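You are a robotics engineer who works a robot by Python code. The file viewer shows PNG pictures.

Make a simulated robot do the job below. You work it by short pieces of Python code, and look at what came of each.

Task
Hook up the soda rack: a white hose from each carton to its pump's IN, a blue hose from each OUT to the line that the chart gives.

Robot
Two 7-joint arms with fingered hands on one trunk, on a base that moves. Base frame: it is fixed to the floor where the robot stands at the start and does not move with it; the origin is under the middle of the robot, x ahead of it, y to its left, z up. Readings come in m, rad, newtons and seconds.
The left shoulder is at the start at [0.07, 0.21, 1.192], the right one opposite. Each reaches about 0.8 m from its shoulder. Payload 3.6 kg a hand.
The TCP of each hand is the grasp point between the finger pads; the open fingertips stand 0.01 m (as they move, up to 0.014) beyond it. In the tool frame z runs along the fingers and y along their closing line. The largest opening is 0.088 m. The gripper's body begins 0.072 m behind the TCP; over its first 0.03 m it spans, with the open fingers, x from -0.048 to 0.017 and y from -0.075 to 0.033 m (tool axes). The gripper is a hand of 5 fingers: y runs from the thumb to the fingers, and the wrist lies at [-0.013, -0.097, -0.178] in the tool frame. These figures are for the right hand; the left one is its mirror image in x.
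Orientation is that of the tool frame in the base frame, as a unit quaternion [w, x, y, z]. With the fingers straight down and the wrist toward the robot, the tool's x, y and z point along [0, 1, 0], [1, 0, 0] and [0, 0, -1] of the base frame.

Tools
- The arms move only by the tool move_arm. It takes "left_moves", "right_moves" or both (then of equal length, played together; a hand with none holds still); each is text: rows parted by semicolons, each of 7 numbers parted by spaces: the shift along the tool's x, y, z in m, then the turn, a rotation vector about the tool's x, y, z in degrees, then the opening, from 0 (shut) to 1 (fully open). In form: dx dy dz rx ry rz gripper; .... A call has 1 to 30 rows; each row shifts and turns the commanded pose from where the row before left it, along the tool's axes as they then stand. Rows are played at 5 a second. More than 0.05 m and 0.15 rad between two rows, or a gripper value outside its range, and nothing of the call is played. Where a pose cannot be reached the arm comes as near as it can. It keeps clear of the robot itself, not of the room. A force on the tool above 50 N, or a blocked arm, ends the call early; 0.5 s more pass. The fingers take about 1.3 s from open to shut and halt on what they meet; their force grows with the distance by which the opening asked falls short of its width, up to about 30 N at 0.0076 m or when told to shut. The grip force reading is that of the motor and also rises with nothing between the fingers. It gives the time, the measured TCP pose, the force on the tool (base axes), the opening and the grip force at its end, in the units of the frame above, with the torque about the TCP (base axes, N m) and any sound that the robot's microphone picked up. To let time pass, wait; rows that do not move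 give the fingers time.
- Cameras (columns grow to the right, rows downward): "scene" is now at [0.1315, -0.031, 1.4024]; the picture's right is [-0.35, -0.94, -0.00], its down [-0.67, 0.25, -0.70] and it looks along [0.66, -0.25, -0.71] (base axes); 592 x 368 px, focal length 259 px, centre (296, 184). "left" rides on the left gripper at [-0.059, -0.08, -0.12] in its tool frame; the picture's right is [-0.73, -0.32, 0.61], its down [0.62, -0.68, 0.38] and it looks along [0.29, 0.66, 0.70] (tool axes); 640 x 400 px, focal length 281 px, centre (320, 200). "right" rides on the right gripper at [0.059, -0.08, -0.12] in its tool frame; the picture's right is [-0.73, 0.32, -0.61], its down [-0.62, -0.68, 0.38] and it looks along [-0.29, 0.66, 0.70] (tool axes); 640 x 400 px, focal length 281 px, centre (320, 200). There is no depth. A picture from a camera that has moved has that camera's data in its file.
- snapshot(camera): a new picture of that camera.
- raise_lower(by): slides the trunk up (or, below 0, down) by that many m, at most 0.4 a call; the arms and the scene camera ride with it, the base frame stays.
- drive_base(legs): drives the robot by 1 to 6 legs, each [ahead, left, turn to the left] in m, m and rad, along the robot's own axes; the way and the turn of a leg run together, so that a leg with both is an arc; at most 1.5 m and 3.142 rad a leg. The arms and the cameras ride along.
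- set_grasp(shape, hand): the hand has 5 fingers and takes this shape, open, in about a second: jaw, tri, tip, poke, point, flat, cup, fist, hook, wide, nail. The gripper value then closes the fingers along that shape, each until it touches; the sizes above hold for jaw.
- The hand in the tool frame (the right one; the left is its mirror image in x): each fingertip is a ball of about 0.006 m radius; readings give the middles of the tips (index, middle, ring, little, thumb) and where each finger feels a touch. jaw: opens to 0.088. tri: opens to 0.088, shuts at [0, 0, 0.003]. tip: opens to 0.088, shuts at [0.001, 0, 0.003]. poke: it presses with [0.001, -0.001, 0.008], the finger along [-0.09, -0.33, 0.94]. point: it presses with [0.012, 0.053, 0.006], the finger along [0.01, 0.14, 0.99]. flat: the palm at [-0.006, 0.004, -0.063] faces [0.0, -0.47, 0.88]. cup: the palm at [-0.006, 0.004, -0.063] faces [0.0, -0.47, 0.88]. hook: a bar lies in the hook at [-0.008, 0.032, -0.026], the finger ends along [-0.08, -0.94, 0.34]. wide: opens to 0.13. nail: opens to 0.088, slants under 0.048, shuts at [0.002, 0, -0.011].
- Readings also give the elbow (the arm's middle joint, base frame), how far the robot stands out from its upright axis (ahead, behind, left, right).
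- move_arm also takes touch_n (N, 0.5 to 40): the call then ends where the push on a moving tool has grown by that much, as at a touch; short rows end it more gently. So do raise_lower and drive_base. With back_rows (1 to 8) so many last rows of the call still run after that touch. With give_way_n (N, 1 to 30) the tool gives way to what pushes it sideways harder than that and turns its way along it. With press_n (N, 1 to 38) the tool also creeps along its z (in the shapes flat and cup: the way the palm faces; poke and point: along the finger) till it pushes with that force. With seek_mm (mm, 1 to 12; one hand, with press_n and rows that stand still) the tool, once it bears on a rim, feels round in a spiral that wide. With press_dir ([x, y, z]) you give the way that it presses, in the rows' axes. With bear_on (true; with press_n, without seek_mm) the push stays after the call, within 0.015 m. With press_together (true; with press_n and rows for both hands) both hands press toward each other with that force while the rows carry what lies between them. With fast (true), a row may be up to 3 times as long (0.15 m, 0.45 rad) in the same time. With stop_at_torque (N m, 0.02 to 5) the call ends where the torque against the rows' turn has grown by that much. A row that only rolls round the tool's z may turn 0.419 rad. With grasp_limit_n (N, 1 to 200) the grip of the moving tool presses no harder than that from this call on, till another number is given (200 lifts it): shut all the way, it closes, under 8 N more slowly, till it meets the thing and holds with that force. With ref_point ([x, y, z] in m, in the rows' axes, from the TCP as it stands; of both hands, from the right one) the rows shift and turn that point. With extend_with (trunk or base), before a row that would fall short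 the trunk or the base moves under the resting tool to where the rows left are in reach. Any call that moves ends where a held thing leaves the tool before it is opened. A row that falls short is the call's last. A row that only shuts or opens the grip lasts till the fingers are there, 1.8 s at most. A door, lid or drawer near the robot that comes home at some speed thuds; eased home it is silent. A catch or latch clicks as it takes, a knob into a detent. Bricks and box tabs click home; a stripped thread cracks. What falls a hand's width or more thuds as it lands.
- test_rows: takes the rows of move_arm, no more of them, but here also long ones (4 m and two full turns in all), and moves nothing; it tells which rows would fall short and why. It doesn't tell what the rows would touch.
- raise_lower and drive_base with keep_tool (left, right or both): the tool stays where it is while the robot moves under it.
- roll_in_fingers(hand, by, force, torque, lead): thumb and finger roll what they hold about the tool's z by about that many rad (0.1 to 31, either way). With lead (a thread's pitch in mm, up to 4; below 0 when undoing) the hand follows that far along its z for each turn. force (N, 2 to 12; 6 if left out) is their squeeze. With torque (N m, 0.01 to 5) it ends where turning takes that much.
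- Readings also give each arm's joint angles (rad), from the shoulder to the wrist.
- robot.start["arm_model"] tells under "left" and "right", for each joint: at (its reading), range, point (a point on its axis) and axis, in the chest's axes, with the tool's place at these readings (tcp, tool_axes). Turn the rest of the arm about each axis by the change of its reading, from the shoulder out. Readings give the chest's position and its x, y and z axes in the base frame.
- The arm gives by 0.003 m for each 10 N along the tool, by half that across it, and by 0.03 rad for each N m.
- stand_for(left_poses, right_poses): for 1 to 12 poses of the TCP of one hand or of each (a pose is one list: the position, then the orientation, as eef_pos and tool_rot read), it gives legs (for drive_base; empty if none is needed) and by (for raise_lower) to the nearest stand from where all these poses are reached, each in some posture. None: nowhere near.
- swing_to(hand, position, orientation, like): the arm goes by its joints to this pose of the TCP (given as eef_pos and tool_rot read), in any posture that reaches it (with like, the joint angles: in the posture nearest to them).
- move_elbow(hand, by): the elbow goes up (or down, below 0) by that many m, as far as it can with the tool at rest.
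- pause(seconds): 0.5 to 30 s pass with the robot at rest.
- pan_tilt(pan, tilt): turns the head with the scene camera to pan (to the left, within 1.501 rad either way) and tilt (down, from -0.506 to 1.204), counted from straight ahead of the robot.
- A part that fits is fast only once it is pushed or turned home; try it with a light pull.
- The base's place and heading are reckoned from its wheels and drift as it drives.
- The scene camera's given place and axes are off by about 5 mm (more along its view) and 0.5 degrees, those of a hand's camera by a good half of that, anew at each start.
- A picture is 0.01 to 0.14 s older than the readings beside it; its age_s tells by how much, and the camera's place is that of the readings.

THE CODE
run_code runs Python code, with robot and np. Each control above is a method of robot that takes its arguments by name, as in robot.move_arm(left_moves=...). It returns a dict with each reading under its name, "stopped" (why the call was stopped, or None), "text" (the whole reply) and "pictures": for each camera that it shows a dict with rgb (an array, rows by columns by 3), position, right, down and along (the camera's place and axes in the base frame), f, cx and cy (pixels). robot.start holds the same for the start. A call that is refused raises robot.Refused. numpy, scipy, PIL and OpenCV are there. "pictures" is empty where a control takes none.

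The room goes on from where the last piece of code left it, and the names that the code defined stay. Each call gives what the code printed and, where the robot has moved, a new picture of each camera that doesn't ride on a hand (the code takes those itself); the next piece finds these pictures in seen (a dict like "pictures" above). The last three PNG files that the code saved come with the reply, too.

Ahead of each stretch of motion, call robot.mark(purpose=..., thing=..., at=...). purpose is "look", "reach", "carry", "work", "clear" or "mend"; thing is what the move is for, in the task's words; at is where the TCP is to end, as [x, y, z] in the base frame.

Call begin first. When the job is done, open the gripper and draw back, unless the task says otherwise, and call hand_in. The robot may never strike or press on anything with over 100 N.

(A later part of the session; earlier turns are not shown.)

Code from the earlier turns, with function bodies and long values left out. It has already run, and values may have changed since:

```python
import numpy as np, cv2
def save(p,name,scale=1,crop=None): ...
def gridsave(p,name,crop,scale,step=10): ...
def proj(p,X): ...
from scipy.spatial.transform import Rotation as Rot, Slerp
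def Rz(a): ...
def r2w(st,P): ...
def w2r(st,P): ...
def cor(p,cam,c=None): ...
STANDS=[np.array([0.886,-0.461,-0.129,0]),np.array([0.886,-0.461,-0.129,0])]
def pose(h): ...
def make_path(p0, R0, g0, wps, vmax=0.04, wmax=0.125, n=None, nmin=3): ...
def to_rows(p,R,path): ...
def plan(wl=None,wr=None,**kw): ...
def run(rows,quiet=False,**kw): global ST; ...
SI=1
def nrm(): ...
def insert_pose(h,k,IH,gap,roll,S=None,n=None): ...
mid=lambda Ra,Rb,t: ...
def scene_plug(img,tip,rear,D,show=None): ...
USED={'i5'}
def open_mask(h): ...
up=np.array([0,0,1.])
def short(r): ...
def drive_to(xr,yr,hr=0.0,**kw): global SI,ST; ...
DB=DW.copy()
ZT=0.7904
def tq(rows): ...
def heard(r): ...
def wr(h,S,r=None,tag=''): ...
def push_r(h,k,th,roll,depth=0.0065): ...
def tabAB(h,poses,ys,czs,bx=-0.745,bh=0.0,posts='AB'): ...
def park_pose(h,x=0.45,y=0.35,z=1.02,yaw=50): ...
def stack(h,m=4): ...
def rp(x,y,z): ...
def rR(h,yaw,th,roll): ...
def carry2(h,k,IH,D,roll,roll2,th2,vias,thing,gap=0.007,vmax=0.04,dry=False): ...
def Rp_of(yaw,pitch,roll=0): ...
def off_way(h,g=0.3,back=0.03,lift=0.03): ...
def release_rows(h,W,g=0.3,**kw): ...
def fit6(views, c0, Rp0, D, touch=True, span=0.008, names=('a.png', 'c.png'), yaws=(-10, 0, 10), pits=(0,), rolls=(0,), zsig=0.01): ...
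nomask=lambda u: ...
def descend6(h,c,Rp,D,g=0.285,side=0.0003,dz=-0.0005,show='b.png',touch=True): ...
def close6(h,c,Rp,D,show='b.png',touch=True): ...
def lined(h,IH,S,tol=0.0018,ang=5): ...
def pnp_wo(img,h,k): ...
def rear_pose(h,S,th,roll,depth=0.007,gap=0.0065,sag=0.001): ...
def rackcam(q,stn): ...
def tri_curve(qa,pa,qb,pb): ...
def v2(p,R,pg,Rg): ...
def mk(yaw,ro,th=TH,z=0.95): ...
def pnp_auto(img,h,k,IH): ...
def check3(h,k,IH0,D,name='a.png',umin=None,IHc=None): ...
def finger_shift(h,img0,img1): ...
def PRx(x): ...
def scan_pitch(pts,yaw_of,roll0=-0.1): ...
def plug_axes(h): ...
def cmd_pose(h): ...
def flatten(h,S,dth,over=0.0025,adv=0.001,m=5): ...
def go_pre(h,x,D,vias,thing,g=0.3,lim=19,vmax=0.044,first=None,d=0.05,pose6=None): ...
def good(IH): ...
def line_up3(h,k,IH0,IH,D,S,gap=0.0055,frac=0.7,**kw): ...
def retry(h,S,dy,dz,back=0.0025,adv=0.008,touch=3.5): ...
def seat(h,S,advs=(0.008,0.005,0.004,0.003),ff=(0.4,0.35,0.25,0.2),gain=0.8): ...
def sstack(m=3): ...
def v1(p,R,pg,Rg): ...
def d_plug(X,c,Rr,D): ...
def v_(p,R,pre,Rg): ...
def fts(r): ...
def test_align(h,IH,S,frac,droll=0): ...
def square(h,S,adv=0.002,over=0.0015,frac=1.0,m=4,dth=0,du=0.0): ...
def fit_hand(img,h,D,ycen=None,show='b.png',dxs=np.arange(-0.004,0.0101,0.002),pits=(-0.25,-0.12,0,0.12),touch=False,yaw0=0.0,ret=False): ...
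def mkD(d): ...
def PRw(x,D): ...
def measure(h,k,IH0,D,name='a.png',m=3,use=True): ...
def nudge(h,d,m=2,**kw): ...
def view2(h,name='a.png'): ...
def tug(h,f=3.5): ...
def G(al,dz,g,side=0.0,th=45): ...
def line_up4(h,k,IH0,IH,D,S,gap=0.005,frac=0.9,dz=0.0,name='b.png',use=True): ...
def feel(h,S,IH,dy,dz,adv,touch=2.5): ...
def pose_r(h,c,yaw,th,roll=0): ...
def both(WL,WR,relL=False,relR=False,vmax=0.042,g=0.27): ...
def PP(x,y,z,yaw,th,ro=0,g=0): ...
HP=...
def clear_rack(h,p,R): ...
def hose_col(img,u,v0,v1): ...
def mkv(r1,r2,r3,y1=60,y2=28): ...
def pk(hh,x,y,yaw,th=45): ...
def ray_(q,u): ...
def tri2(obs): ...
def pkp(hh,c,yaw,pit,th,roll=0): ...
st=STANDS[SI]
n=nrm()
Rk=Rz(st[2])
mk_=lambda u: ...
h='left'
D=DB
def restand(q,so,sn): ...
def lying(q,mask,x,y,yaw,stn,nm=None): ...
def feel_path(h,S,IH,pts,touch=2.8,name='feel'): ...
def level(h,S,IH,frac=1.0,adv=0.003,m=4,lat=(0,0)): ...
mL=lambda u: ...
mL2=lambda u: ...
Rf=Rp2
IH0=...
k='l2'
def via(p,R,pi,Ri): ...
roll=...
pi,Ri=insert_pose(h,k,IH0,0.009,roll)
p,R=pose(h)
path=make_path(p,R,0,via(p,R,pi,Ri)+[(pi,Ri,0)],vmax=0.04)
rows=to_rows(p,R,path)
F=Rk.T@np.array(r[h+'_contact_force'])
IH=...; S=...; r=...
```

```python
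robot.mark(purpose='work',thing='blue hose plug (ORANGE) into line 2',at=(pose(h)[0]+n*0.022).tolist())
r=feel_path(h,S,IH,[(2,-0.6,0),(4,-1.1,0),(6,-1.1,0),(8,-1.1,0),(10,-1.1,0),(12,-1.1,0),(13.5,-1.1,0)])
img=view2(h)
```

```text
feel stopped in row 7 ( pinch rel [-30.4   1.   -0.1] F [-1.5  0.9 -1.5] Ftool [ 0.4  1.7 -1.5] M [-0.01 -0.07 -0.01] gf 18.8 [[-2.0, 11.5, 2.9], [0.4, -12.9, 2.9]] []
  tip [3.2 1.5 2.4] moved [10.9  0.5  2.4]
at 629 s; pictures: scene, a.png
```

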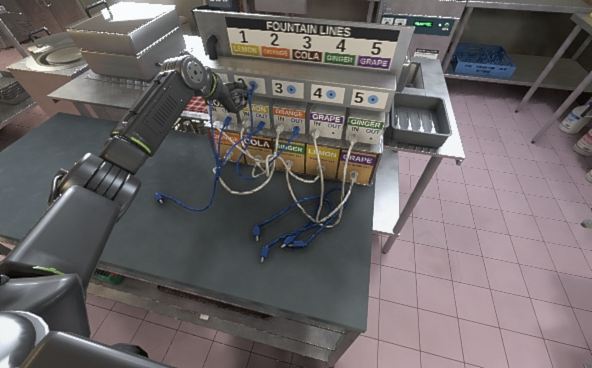

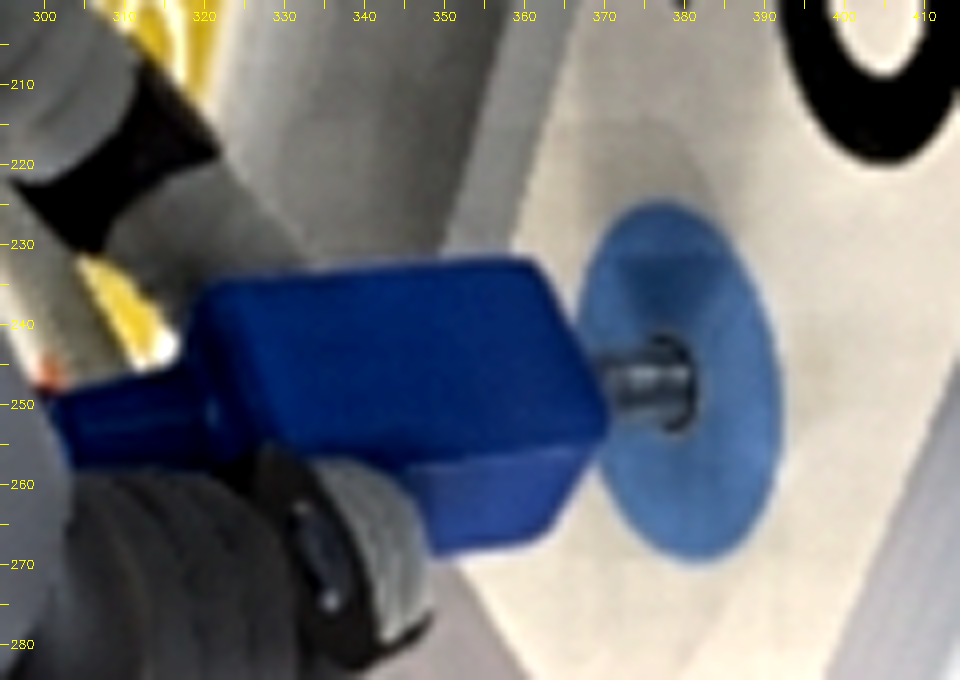

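```python
r=nudge(h,[2.5,-1.2,-1.5],2);wr(h,S,r,'nudge')
ok=seat(h,S,advs=(0.006,0.006,0.005,0.004,0.003),ff=(0.25,0.3,0.3,0.25,0.2),gain=0.9);print('seated',ok)
if ok: tug(h,4)
img=view2(h)
```

```text
nudge [2.5, -1.2, -1.5] got [ 1.4 -0.8  0.4] F [-2.2 -0.9 -1.2] None
nudge None pinch rel [-29.8  -0.1   0.8] F [-2.2 -0.9 -1.2] Ftool [ 2.2  1.  -1.1] M [ 0.   -0.01  0.05] gf 19.2 [[-2.0, 11.5, 2.9], [1.3, -11.7, 1.5]] []
seat None pinch rel [-26.1  -0.6   1.9] F [-7.6  0.9 -2.6] Ftool [ 4.2  2.7 -6.4] M [-0.   -0.06 -0.01] gf 18.4 [[-2.0, 11.5, 2.9], [1.3, -11.7, 1.5]] []
seat None pinch rel [-20.6  -0.7   2. ] F [-10.8   1.8  -2.1] Ftool [ 5.2  2.5 -9.6] M [ 0.   -0.02 -0.02] gf 18.7 [[-2.0, 11.5, 2.9], [0.5, -11.7, 2.1]] ['heard: snap']
seated True
tug: moved mm -1.7 F [6.5 1.6 1.5] []
at 633 s; pictures: scene, a.png
```

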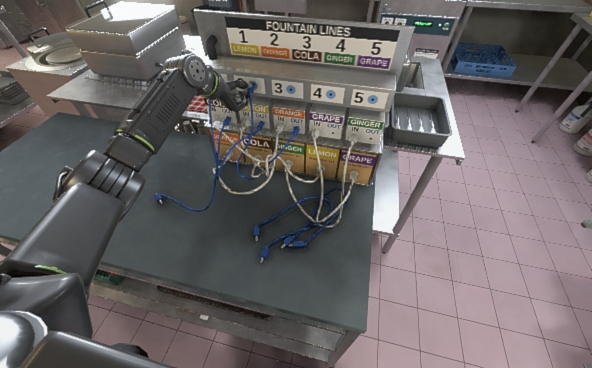

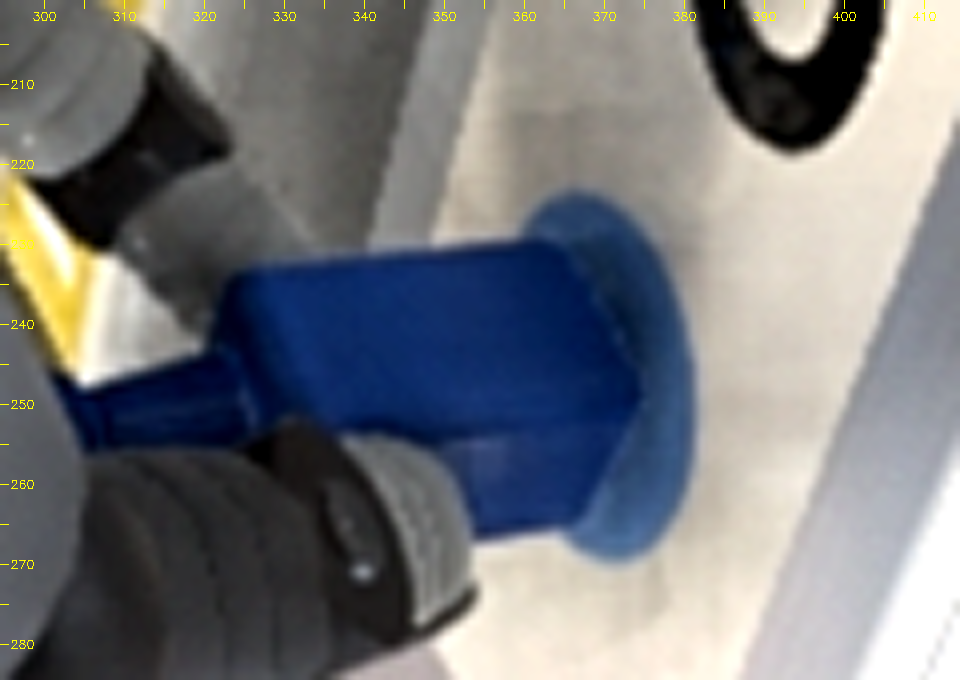

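```python
USED.add('l2')
ys=[0.2,0.1,0.05,0.0,-0.1,-0.2]
print('RIGHT pushes th52: o4 o5 (roll 25), l3 l4 l5 (roll 70)')
tabAB('right',[push_r('right',k_,52,25) for k_ in('o4','o5')]+[push_r('right',k_,52,70) for k_ in('l3','l4','l5')],ys,[1.1,1.18,1.27],bx=-0.75,posts='A')
print('RIGHT picks: B5b th50, B5a th45, th50, B4b th45, th35')
tabAB('right',[pk('right',-0.278,-0.099,110,50),pk('right',-0.273,-0.069,146,45),pk('right',-0.273,-0.069,146,50),pk('right',-0.326,-0.012,178,45),pk('right',-0.326,-0.012,178,35)],ys,[1.02,1.1,1.18,1.27],bx=-0.75,posts='A')
for bh,bx in((0.0,-0.85),(0.3,-0.8),(0.45,-0.82)):
    print('B4b th45, th50, heading',bh,bx);tabAB('right',[pk('right',-0.326,-0.012,178,45),pk('right',-0.326,-0.012,178,50)],[0.0,-0.1,-0.2,-0.3],[1.1,1.18,1.27],bx=bx,bh=bh,posts='A')
print('LEFT B2 th45 th50');tabAB('left',[pk('left',-0.217,0.389,-129,45),pk('left',-0.217,0.389,-129,50)],[0.35,0.3,0.25,0.2,0.1],[1.1,1.18,1.27],bx=-0.75,posts='A')
```

```text
RIGHT pushes th52: o4 o5 (roll 25), l3 l4 l5 (roll 70)
A cz 1.1  0.20:  28  45  24  36  .  |  0.10:  14  30   4  27  34 |  0.05:   8  22   2  14  40 |  0.00:   3  15   3   6  31 | -0.10:  .    4   7   3   7 | -0.20:  .   .   .    9   2
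A cz 1.18  0.20:  29  54  22  48  .  |  0.10:  11  32  11  25  47 |  0.05:   7  22  10  16  41 |  0.00:   4  13   8  12  28 | -0.10:   2   5   9   8  12 | -0.20:  .    2  .   11   8
A cz 1.27  0.20:  39  58  30  59  .  |  0.10:  26  41  21  31  59 |  0.05:  23  31  18  26  43 |  0.00:  20  27  19  22  34 | -0.10:  18  21   8  19  23 | -0.20:  .   18  .   11  18
RIGHT picks: B5b th50, B5a th45, th50, B4b th45, th35
A cz 1.02  0.20:  39  .   .   .   .  |  0.10:  67  11   6  .   .  |  0.05:  63  20  15  .    3 |  0.00:  58  28  23   2   9 | -0.10:  56  41  36   4  16 | -0.20:  66  49  44   2  15
A cz 1.1  0.20:  34  .   .   .   .  |  0.10:  64  10   4  .   .  |  0.05:  77  19  13  .   .  |  0.00:  72  27  21  .   .  | -0.10:  70  40  34  .   16 | -0.20:  80  48  42  .    2
A cz 1.18  0.20:  26  .   .   .   .  |  0.10:  54  .   .   .   .  |  0.05:  69   2  .   .   .  |  0.00:  84  22  13  .   .  | -0.10:  91  35  28  .   .  | -0.20:  82  43  35  .   . 
A cz 1.27  0.20:  .   .   .   .   .  |  0.10:  39  .   .   .   .  |  0.05:  52  .   .   .   .  |  0.00:  65  .   .   .   .  | -0.10:  84  .   .   .   .  | -0.20:  69  .   .   .   . 
B4b th45, th50, heading 0.0 -0.85
A cz 1.1  0.00:  .   .  | -0.10:  .   .  | -0.20:  .   .  | -0.30:  .   . 
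A cz 1.18  0.00:  .   .  | -0.10:  .   .  | -0.20:  .   .  | -0.30:  .   . 
A cz 1.27  0.00:  .   .  | -0.10:  .   .  | -0.20:  .   .  | -0.30:  .   . 
B4b th45, th50, heading 0.3 -0.8
A cz 1.1  0.00:  .   .  | -0.10:   2  .  | -0.20:  .   .  | -0.30:  .   . 
A cz 1.18  0.00:  .   .  | -0.10:  .   .  | -0.20:  .   .  | -0.30:  .   . 
A cz 1.27  0.00:  .   .  | -0.10:  .   .  | -0.20:  .   .  | -0.30:  .   . 
B4b th45, th50, heading 0.45 -0.82
A cz 1.1  0.00:  .   .  | -0.10:   3  .  | -0.20:   4  .  | -0.30:  .   . 
A cz 1.18  0.00:  .   .  | -0.10:  .   .  | -0.20:  .   .  | -0.30:  .   . 
A cz 1.27  0.00:  .   .  | -0.10:  .   .  | -0.20:  .   .  | -0.30:  .   . 
LEFT B2 th45 th50
A cz 1.1  0.35:  51  44 |  0.30:  42  36 |  0.25:  33  27 |  0.20:  23  17 |  0.10:  .   . 
A cz 1.18  0.35:  46  38 |  0.30:  37  29 |  0.25:  27  19 |  0.20:   3  .  |  0.10:  .   . 
A cz 1.27  0.35:  .   .  |  0.30:  .   .  |  0.25:  .   .  |  0.20:  .   .  |  0.10:  .   .
at 633 s; pictures: none, as the robot has not moved
```

```python
h='left'
pp,Rp_=park_pose('left',x=0.45,y=0.36,z=1.12,yaw=50);p,R=pose(h)
W=off_way(h,0.29,0.045,0.012)+[(rp(-0.17,0.14,1.12),mid(R,Rp_,0.5),0.3),(pp,Rp_,0.3)]
rows=release_rows(h,W,g=0.29,vmax=0.044);txt=tq(rows);print(len(rows[h]),txt,w2r(st,pp))
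if 'every row' in txt:
    robot.mark(purpose='clear',thing='blue hose plug (ORANGE) at line 2',at=pp.tolist())
    r=run(rows,quiet=True);short(r);print(r['stopped'],heard(r))
    robot.mark(purpose='reach',thing='blue hose plug (GINGER)',at=rp(-0.278,-0.1,0.8).tolist())
    ST=robot.pan_tilt(pan=-0.08,tilt=0.88)
    img=drive_to(-0.749,0.06);st=STANDS[SI];n=nrm();Rk=Rz(st[2])
    S0=sstack(5);u0=proj(cor(S0,'scene'),rp(-0.278,-0.1,0.8));print(u0)
    gridsave(S0,'a.png',(190,80,420,280),5,10)
```

```text
18 every row is in reach [-0.302   0.1634  1.1201]
None []
drive [0.003 0.256] 0.0 None []
relocated by [-2.  -4.4 -7.9  0. ] rms 0.05 5 base in rack frame [-0.748  0.061 -0.003]
[341.325  240.5144]
at 640 s; pictures: scene, a.png
```

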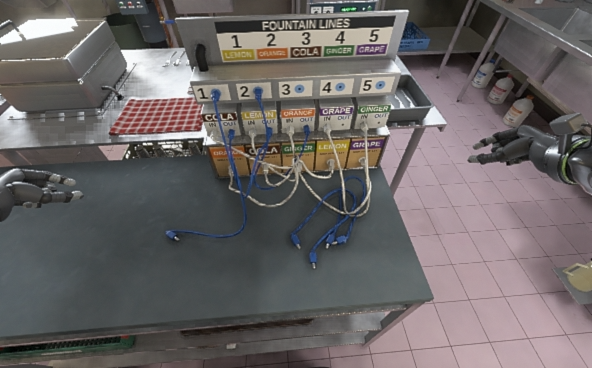

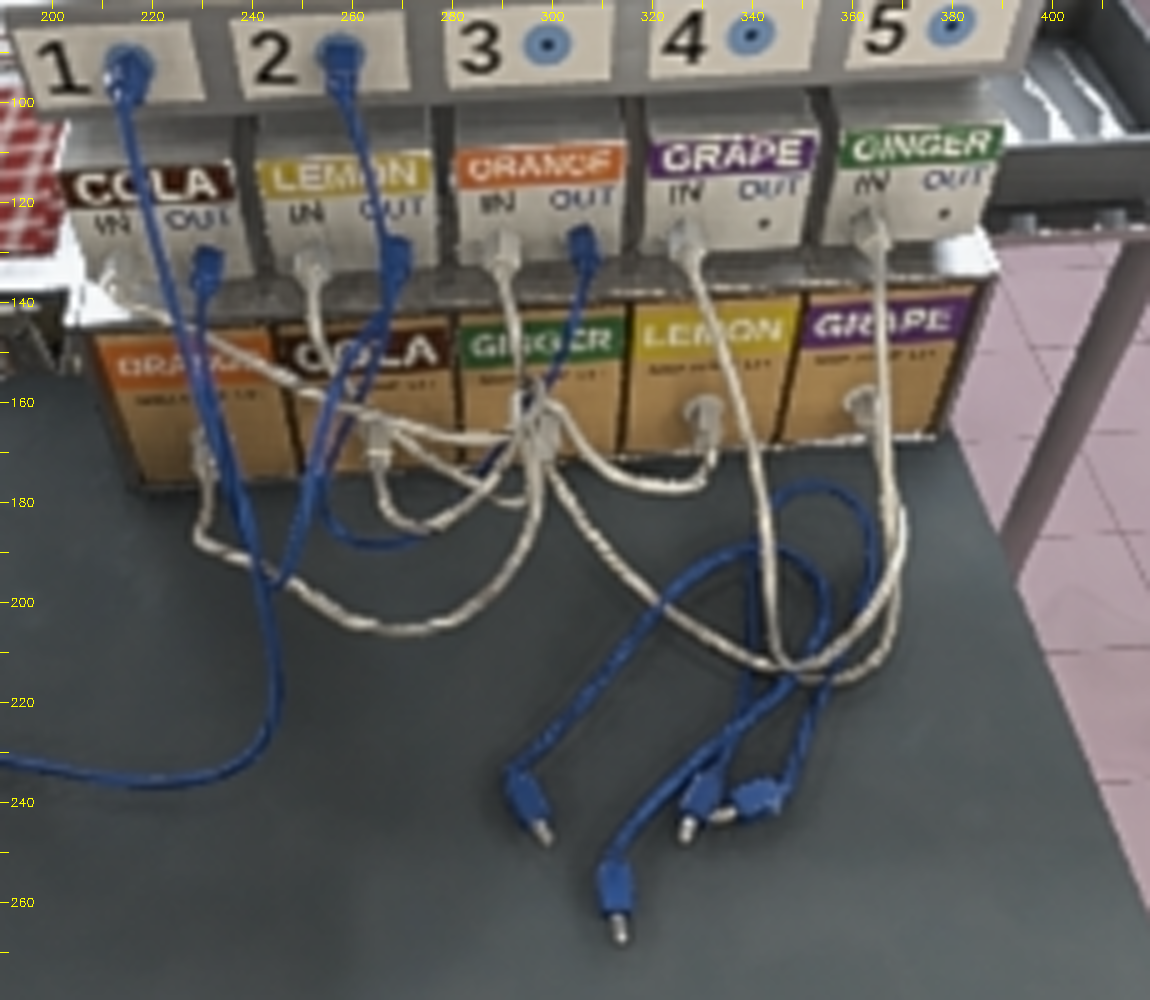

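```python
h='right';k='o5'
x=scene_plug(S0,(332.3,242.7),(345.5,239),DB)
c0=np.array([x[0],x[1],0.7987]);Rp0=Rz(x[2])
img=go_pre(h,x,DB,[lambda p,R,pre,Rg:[(pre+up*0.09-Rg[:,2]*0.04,mid(R,Rg,0.8),0.29)]],'blue hose plug (GINGER)',g=0.29,pose6=(c0,Rp0,0.006,0.0,50))
img=stack(h,3);qh=cor(img,h)
c1,Rp1=fit6([(qh,open_mask(h),1),(cor(S0,'scene'),nomask,0.15)],c0,Rp0,DB,names=('a.png',None))
```

```text
scene plug [ 0.6048 -0.5466  1.6089] -> [ 0.6058 -0.5476  1.7858  0.7987] 102.3 0.25 20 rack frame [-0.275 -0.101  0.799]
12 every row is in reach
None [0.599, 0.826, -1.11, 1.126, 2.442, -0.77, -0.702] []
-14.01 [-0.2764 -0.0979  0.7997] yaw,pitch,roll [108.8   2.4   5. ] 0.21 85
-8.54 [-0.2761 -0.0939  0.7999] yaw,pitch,roll [104.4  -0.  -13.8] 0.74 65
-7.73 [-0.2772 -0.0989  0.8003] yaw,pitch,roll [119.3   5.2   6.1] 0.76 60
at 643 s; pictures: scene, b.png, a.png
```

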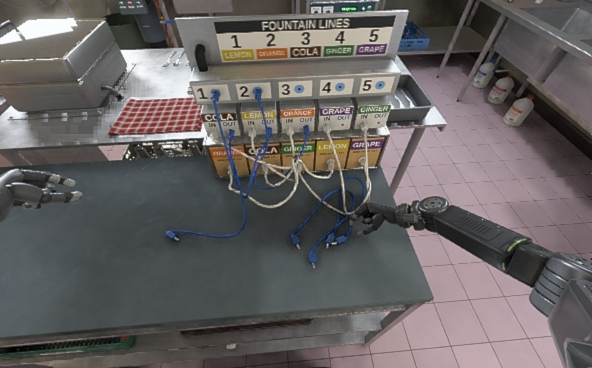

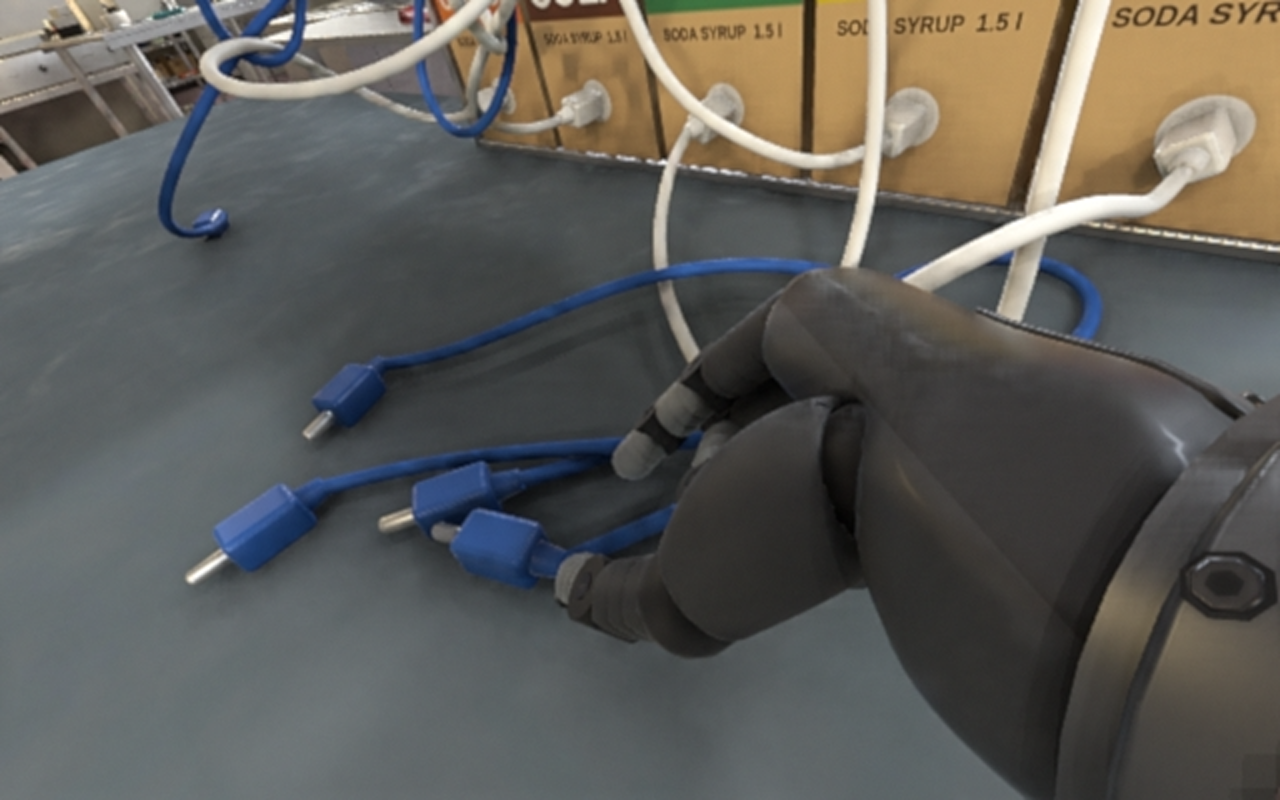

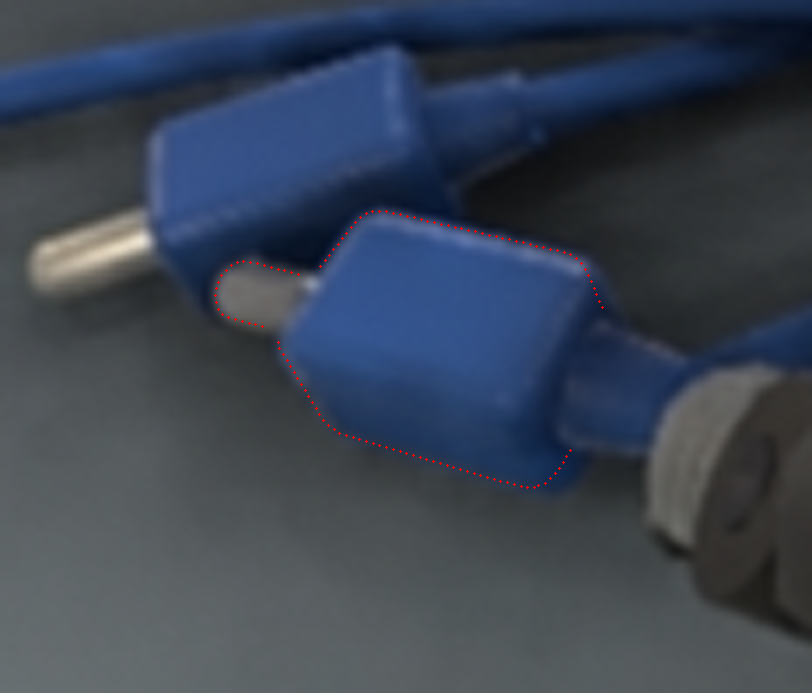

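```python
def low(h,p,R):return min((p+R@(a[:3]*[1 if h=='right' else -1,1,1]))[2]-a[3] for a in HP)-ZT
def yawflat(Rp):return Rz(np.arctan2(Rp[1,0],Rp[0,0]))
def take(h,th=50,al=-0.006,dz=0.0,g=0.29,touch=True,side=0.0003):
    global IH0
    g_=G(al,dz,g,side,th);print('lowest hand point mm',round(low(h,*g_[:2])*1e3,1))
    rows=plan(**{'w'+h[0]:[(g_[0]+Rf@[-0.008,0,0.02],g_[1],g),g_]},vmax=0.016);txt=tq(rows)
    if 'every row' not in txt:print(txt);return None
    r=run(rows,quiet=True);short(r);e=Rf.T@(pose(h)[0]-g_[0]);print('down err',(e*1e3).round(1),'F',r[h+'_contact_force'],r.get(h+'_touch'),r['stopped'])
    if r['stopped'] or np.abs(e).max()>0.003 or np.linalg.norm(r[h+'_contact_force'])>4 or r.get(h+'_touch'):
        view2(h);return None
    r=run({h:['0 0 0 0 0 0 0']},quiet=True);short(r);print(fts(r));d=np.radians(th-45)
    IH0=fit_hand(stack(h,2),h,DB,touch=touch,pits=(d-0.12,d,d+0.12),dxs=np.arange(-0.002,0.0061,0.002));return r
Rf=yawflat(Rp1)@Rot.from_rotvec([np.radians(2),0,0]).as_matrix();c1[2]=0.7992
r=take(h,50)
```

```text
lowest hand point mm -2.6
down err [0.5 0.7 1.6] F [-0.1, -0.7, 0.7] None None
('w 0.0067 gf 19.2 d 23.1', [[0.0009, 0.0095, 0.004], [0.0001, -0.0135, 0.0025]], [[0.0004, 0.0075, 0.0035], [0.0003, -0.0096, 0.0037]], [-0.2, 1.1, 0.9])
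-14.07 [ 3.2  0.4 -2.1] [0.3 6.5 1.3] 0.23 91 low 0.3
-14.07 [ 3.2  0.4 -2.1] [0.3 6.5 1.3] 0.23 91 low 0.3
-14.07 [ 3.2  0.4 -2.1] [0.3 6.5 1.3] 0.23 91 low 0.3
-13.97 [ 3.1  0.5 -1.9] [0.3 6.4 1.3] 0.24 92 low 0.5
pinch in plug frame [-6.6 -0.2  0.8]
at 647 s; pictures: scene, b.png
```

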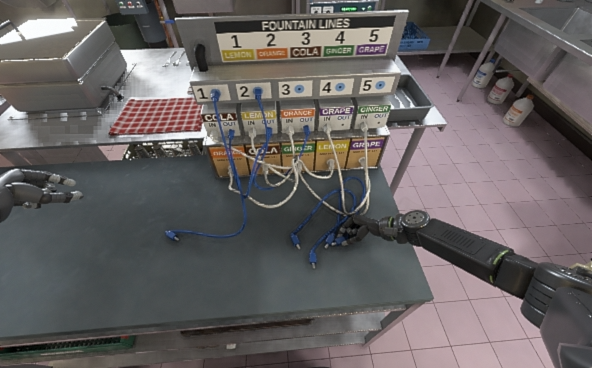

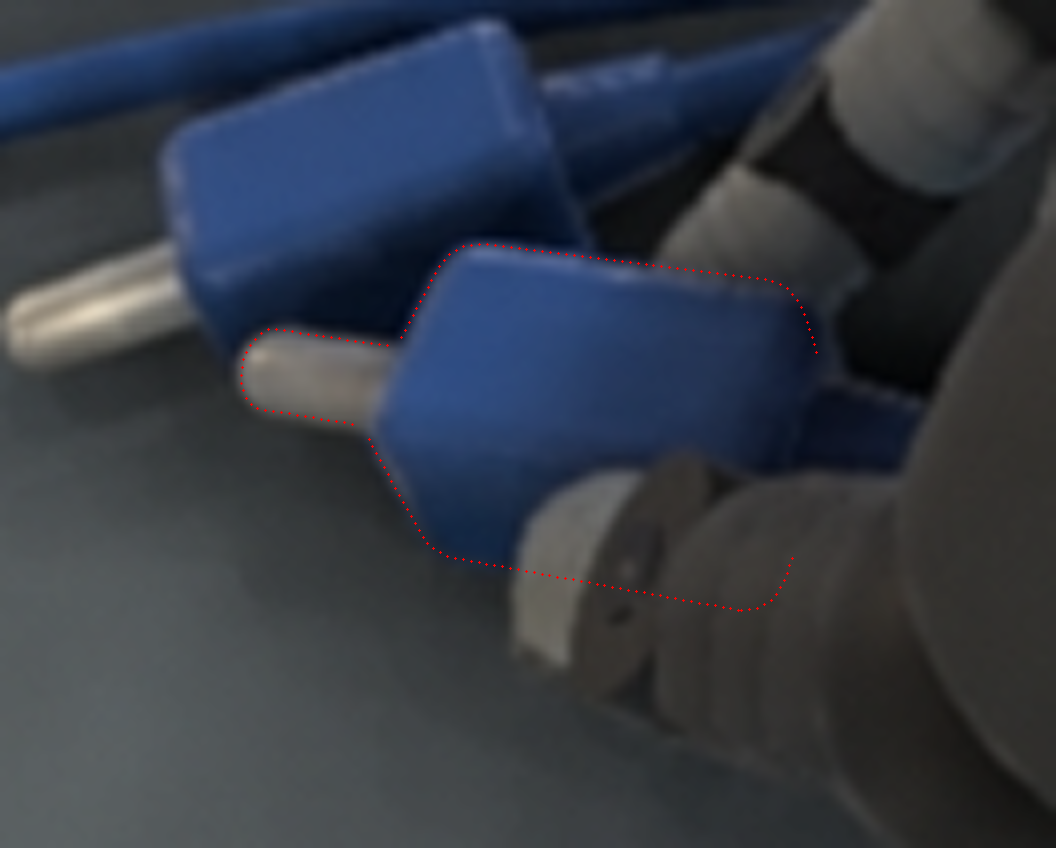

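```python
def via(p,R,pi,Ri):
    return [(p+up*0.035,R,0),PP(-0.26,-0.18,0.89,75,48,8),PP(-0.19,-0.26,0.965,28,50,20),(pi-n*0.05+up*0.005,Ri,0)]
r=carry2(h,k,IH0,DB,28,28,52,[via],'blue hose plug (GINGER) to OUT',gap=0.008,vmax=0.04)
if r is not None:
    S,IH,img=measure(h,k,IH0,D,m=1);save(img,'b.png',scale=2)
```

```text
20 rows 20 +5: every row is in reach
carried None F [0.0, 0.9, 0.5] w 0.0055 gf 19.0 q [0.74, 0.396, -0.401, 1.196, 0.098, -1.206, 2.335] [[0.0004, 0.0101, 0.0038], [-0.0016, -0.013, 0.003]] []
pnp {'o5': [0.0, 0.0]} shift [ 0.4 -0.8  0.3] along ray 0.0 +- 2.0
thumb [-1.   0.2] 0.92 index [ 0.8 -0.1] 0.79 -> yaw 3.1 | fit slip [-1.4 -0.  -0.9] roll,pitch,yaw [-4.4 -2.5  1.7] 129 0.44
tip rel [-9.  -0.4 -0.6] axis off [0.3 2.8] tilt 51.3
at 652 s; pictures: scene, a.png, b.png
```

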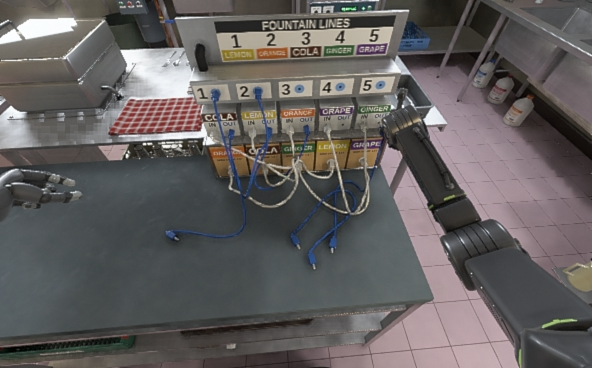

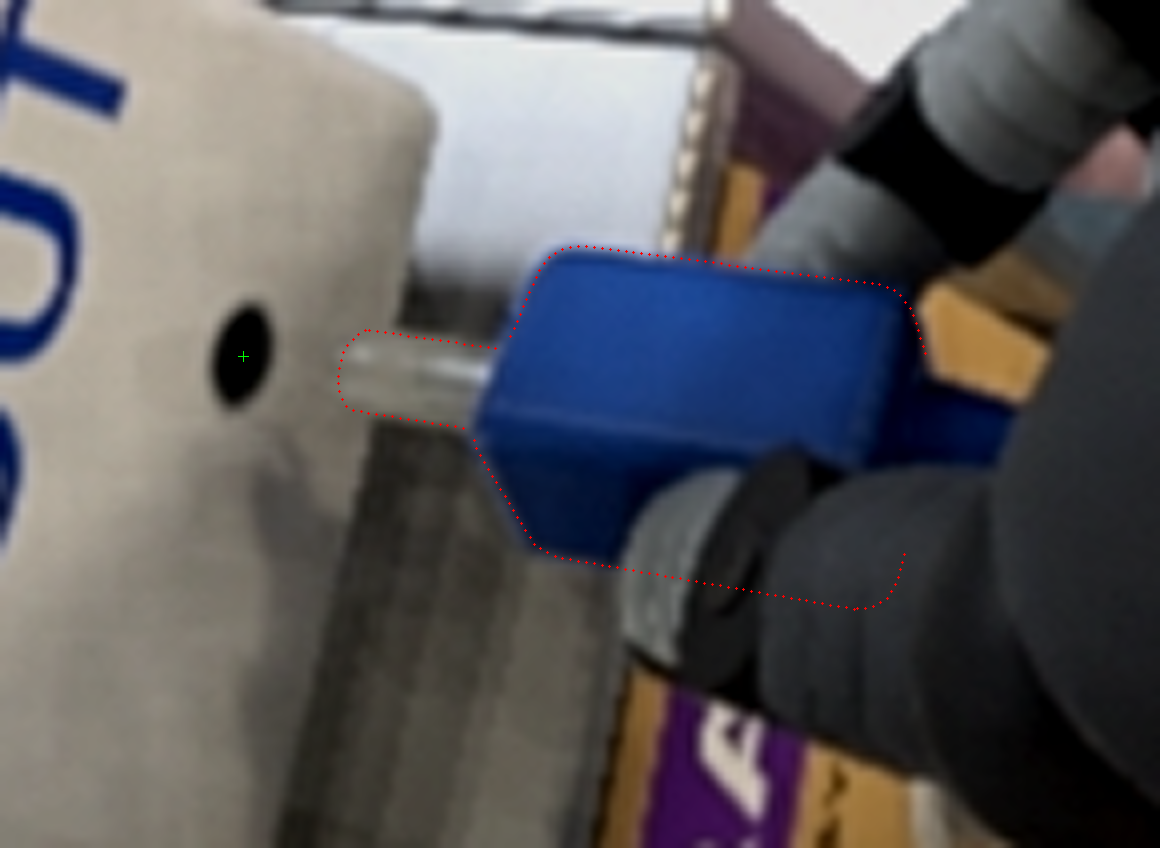

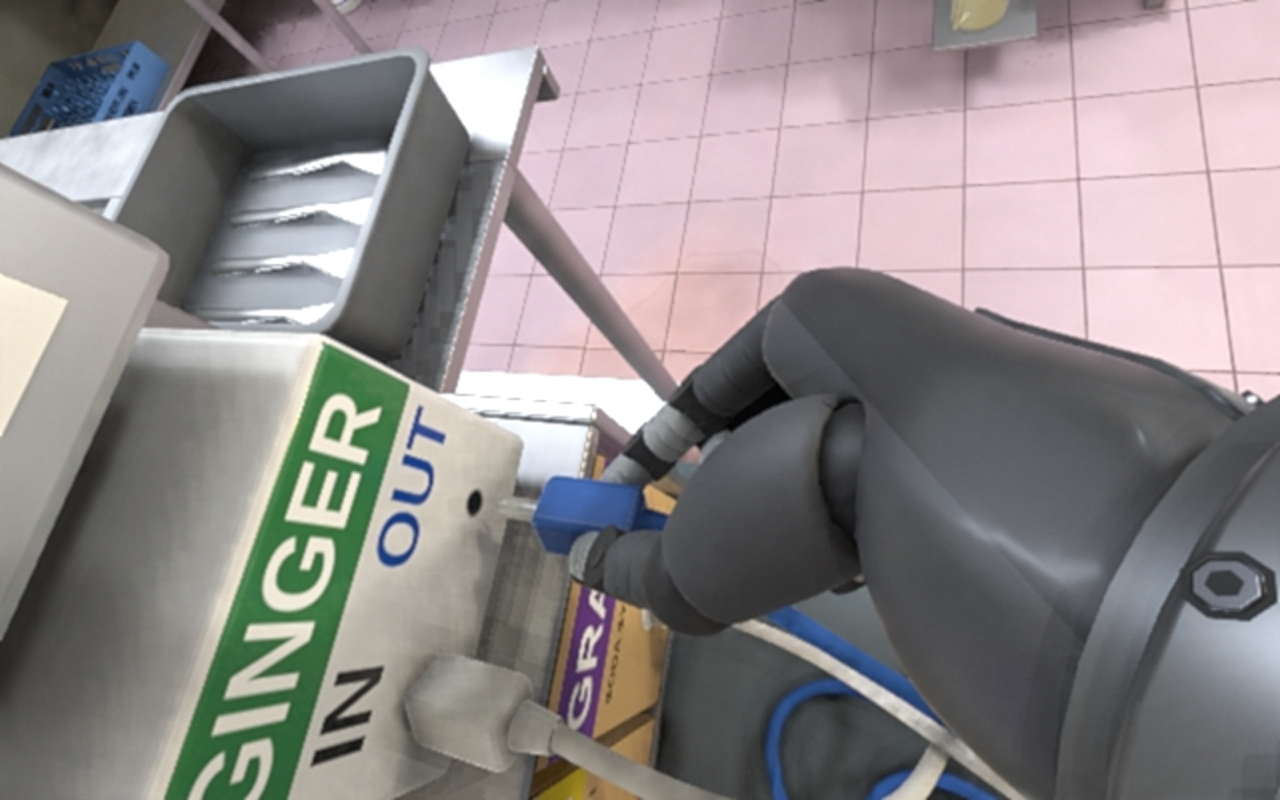

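```python
robot.mark(purpose='work',thing='blue hose plug into GINGER OUT',at=(pose(h)[0]+n*0.023).tolist())
r=feel_path(h,S,IH,[(d,0.4,0.2) for d in (2,4,6,8,10,12,14)])
img=view2(h)
```

```text
feel stopped in row 7 ( pinch rel [-29.7  -2.8  -2. ] F [-2.   0.3 -0.6] Ftool [-1.7  0.1 -1.1] M [-0.02 -0.01 -0.02] gf 19.2 [[0.4, 10.1, 3.8], [0.6, -12.6, 3.1]] []
  tip [ 2.8  0.2 -0.7] moved [11.7  0.5 -0.2]
at 654 s; pictures: scene, a.png
```

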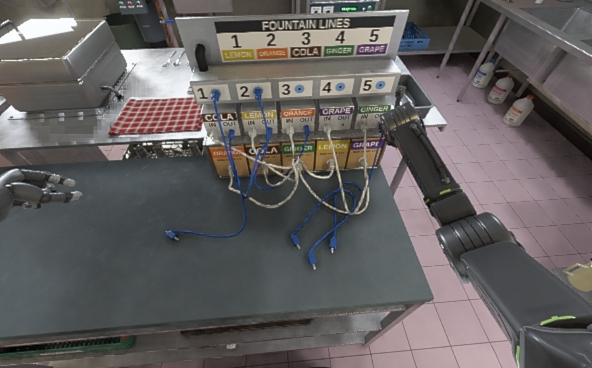

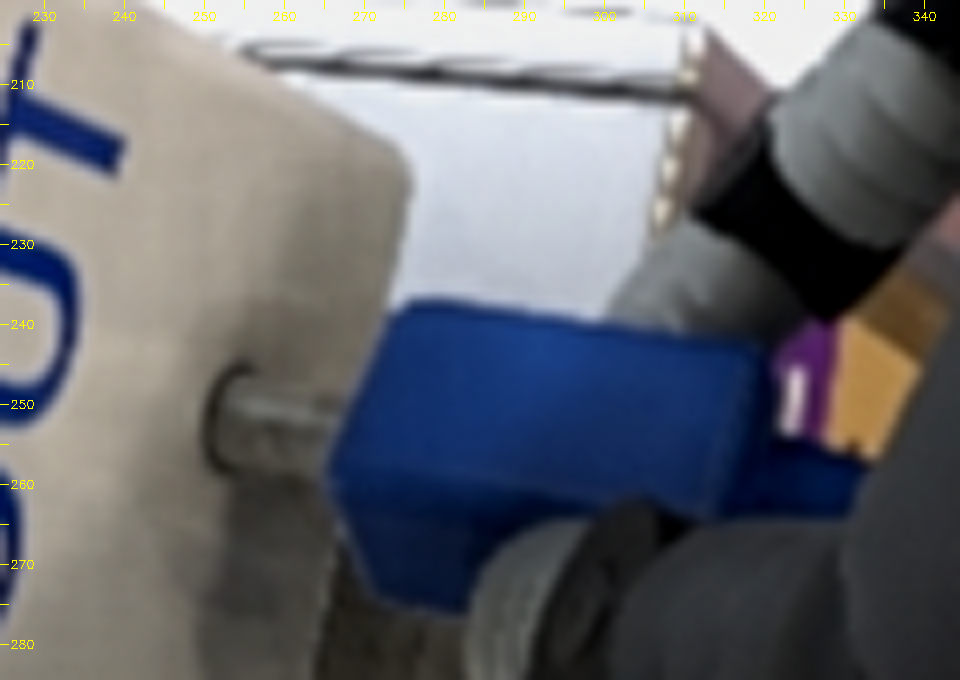

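```python
r=nudge(h,[2.5,1.0,1.8],2);wr(h,S,r,'nudge')
ok=seat(h,S,advs=(0.006,0.006,0.005,0.004,0.003),ff=(0.25,0.3,0.3,0.25,0.2),gain=0.9);print('seated',ok)
if ok: tug(h,4)
img=view2(h)
S0=sstack(4);gridsave(S0,'b.png',(270,150,400,280),8,10)
```

```text
nudge [2.5, 1.0, 1.8] got [1.5 0.  1. ] F [-5.2  0.1 -1.2] None
nudge None pinch rel [-29.6  -1.8  -0.2] F [-5.2  0.1 -1.2] Ftool [-4.1  0.6 -3.3] M [-0.   -0.02 -0.06] gf 19.0 [[0.4, 10.1, 3.8], [0.6, -12.6, 3.1]] []
seat None pinch rel [-26.4  -1.7   0.8] F [-7.7 -2.  -1.3] Ftool [-4.9  2.6 -5.8] M [ 0.01 -0.01  0.01] gf 18.6 [[0.4, 10.1, 3.8], [1.0, -12.7, 3.3]] []
seat None pinch rel [-22.   -1.4   3. ] F [-13.9  -4.3  -0.6] Ftool [ -7.4   4.5 -11.6] M [ 0.02 -0.01  0.05] gf 19.2 [[0.6, 11.7, 4.2], [-0.8, -12.4, 1.8]] []
seat None pinch rel [-17.4  -0.    2.7] F [-16.8  -4.8   0.4] Ftool [ -8.4   4.6 -14.6] M [-0.    0.01  0.06] gf 18.5 [[0.6, 11.7, 4.2], [-1.9, -11.9, 2.1]] ['heard: snap']
seated True
tug: moved mm -3.2 F [ 3.8  0.2 -1. ] []
at 659 s; pictures: scene, a.png, b.png
```

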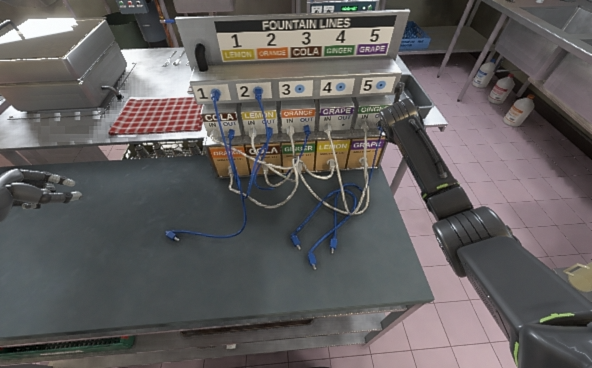

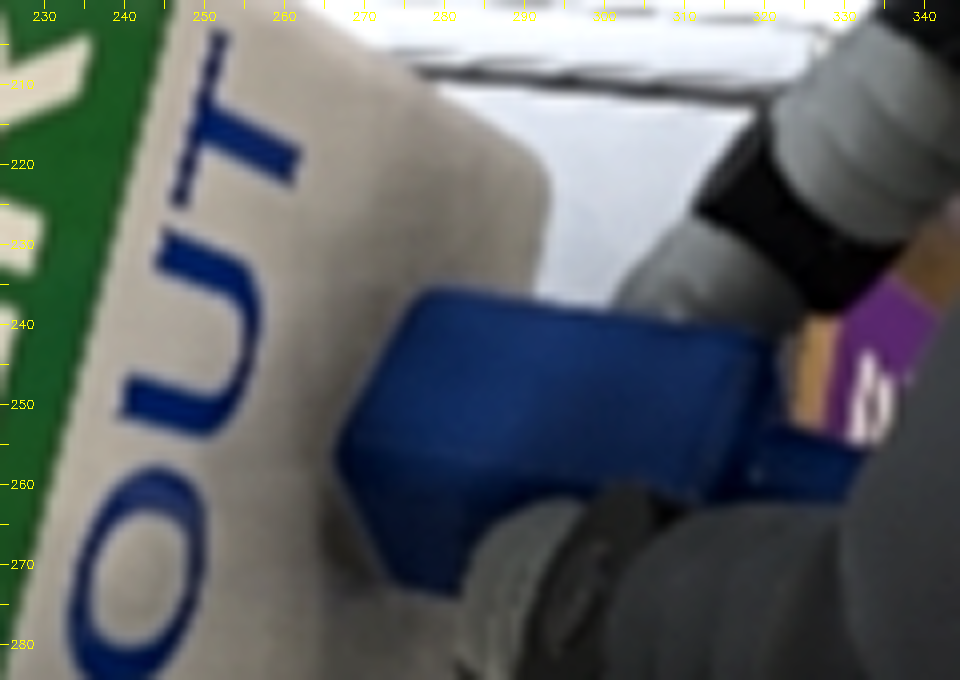

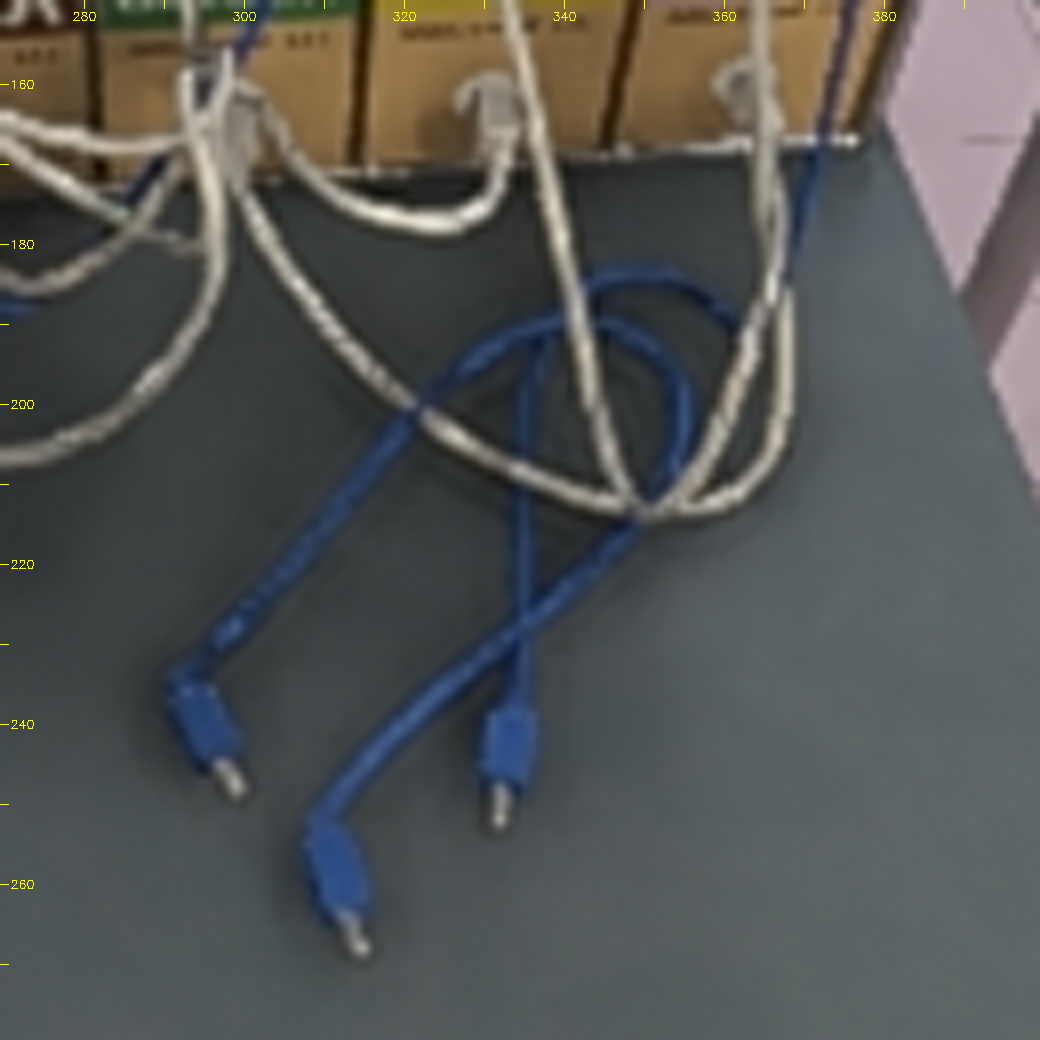

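```python
USED.add('o5')
XS={}
for nm,(t_,r_) in {'B4a':((299.5,249),(293.5,235.5)),'B4b':((315,269),(310.5,253)),'B5a':((332,253),(333.5,238.5))}.items():
    x=scene_plug(S0,t_,r_,DB);XS[nm]=(w2r(st,x[[0,1,3]]),np.degrees(x[2]-st[2]));print(nm,XS[nm][0].round(3),round(XS[nm][1],1))
print('B4a after the swing: yaw 100,115,130 (th50); push poses th35 yaw110')
tabAB('right',[pk('right',-0.26,0.05,y_,50) for y_ in(100,115,130)]+[pk('right',-0.28,0.006,110,35),pk('right',-0.285,0.06,110,35)],[0.06],[1.27],bx=-0.748,posts='A')
print(np.array(HP).round(3))
```

```text
scene plug [ 0.6372 -0.4199 -3.0067] -> [ 0.6378 -0.4197 -2.9712  0.7987] -170.2 0.17 19 rack frame [-0.265  0.031  0.799]
B4a [-0.265  0.031  0.799] -160.5
scene plug [ 0.5716 -0.4496  3.1168] -> [ 0.5725 -0.4493  3.1351  0.7987] 179.6 0.15 20 rack frame [-0.325 -0.01   0.799]
B4b [-0.325 -0.01   0.799] 189.4
scene plug [ 0.6009 -0.5194  2.7085] -> [ 0.6023 -0.522   2.6984  0.7987] 154.6 0.22 18 rack frame [-0.283 -0.076  0.799]
B5a [-0.283 -0.076  0.799] 164.3
B4a after the swing: yaw 100,115,130 (th50); push poses th35 yaw110
A cz 1.27  0.06:  95  71  .  104  97
[[ 0.     0.014  0.003  0.006]
 [ 0.     0.024 -0.012  0.007]
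 [ 0.002  0.036 -0.03   0.008]
 [ 0.005  0.03  -0.06   0.011]
 [-0.03   0.025 -0.06   0.011]
 [-0.012  0.018 -0.026  0.008]
 [-0.028  0.015 -0.03   0.008]
 [-0.04   0.012 -0.04   0.008]
 [ 0.     0.015 -0.1    0.02 ]
 [-0.03   0.015 -0.1    0.02 ]
 [ 0.059 -0.08  -0.12   0.022]
 [-0.013 -0.097 -0.178  0.045]]
at 659 s; pictures: none, as the robot has not moved
```

```python
def u2(a):return np.array([np.cos(np.radians(a)),np.sin(np.radians(a)),0])
def thumb_pose(C,yaw0,phi,Rh,tt,z=0.7988,r=0.026,off=0.0105,piv_=0.008):
    P0=np.array(C)-piv_*u2(yaw0);T=P0+r*u2(phi)+off*u2(phi+90);T[2]=z
    return r2w(st,T)-Rh@tt
Rh=rR(h,110,27,0);tt=np.array([0,-0.0325,0.002]);C=XS['B4a'][0];yw0=XS['B4a'][1]%360
ph=thumb_pose(C,yw0,yw0+15,Rh,tt)+up*0.04;print(w2r(st,ph))
p,R=pose(h)
W=off_way(h,0.29,0.04,0.025)+[(rp(-0.17,-0.2,1.01),mid(R,Rh,0.3),0.4),(rp(-0.25,-0.05,0.92),mid(R,Rh,0.85),0.6),(ph,Rh,0.6)]
rows=release_rows(h,W,g=0.29,vmax=0.044);txt=tq(rows);print(len(rows[h]),txt)
if 'every row' in txt:
    robot.mark(purpose='reach',thing='blue hose plug (GRAPE)',at=(ph-up*0.04).tolist())
    r=run(rows,quiet=True);short(r);print(r['stopped'],heard(r),r[h+'_fingertips'],r[h+'_joint angles'])
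    img=stack(h,3);save(img,'b.png',scale=2);qh=cor(img,h);print(proj(qh,r2w(st,C)))
    c1,Rp1=fit6([(qh,nomask,1)],r2w(st,C),Rz(st[2]+np.radians(yw0)),DB,names=('a.png',None))
```

```text
[-0.2424  0.0203  0.8406]
21 every row is in reach
None [] [[0.0001, 0.0328, 0.0032], [-0.0076, -0.0035, -0.0397], [-0.0205, -0.0064, -0.0461], [-0.0308, -0.007, -0.0507], [0.0, -0.0329, 0.0019]] [0.62, 0.609, -1.133, 1.571, 0.866, -0.613, 0.646]
[264.883  293.6706]
-14.66 [-0.2664  0.0314  0.8011] yaw,pitch,roll [-160.5   12.9    0.9] 0.41 153
-13.6 [-0.2665  0.0318  0.8007] yaw,pitch,roll [-159.2    8.5   -3.5] 0.55 158
-8.21 [-0.2654  0.0331  0.7988] yaw,pitch,roll [-169.6    0.     0.4] 0.77 114
at 665 s; pictures: scene, b.png, a.png
```

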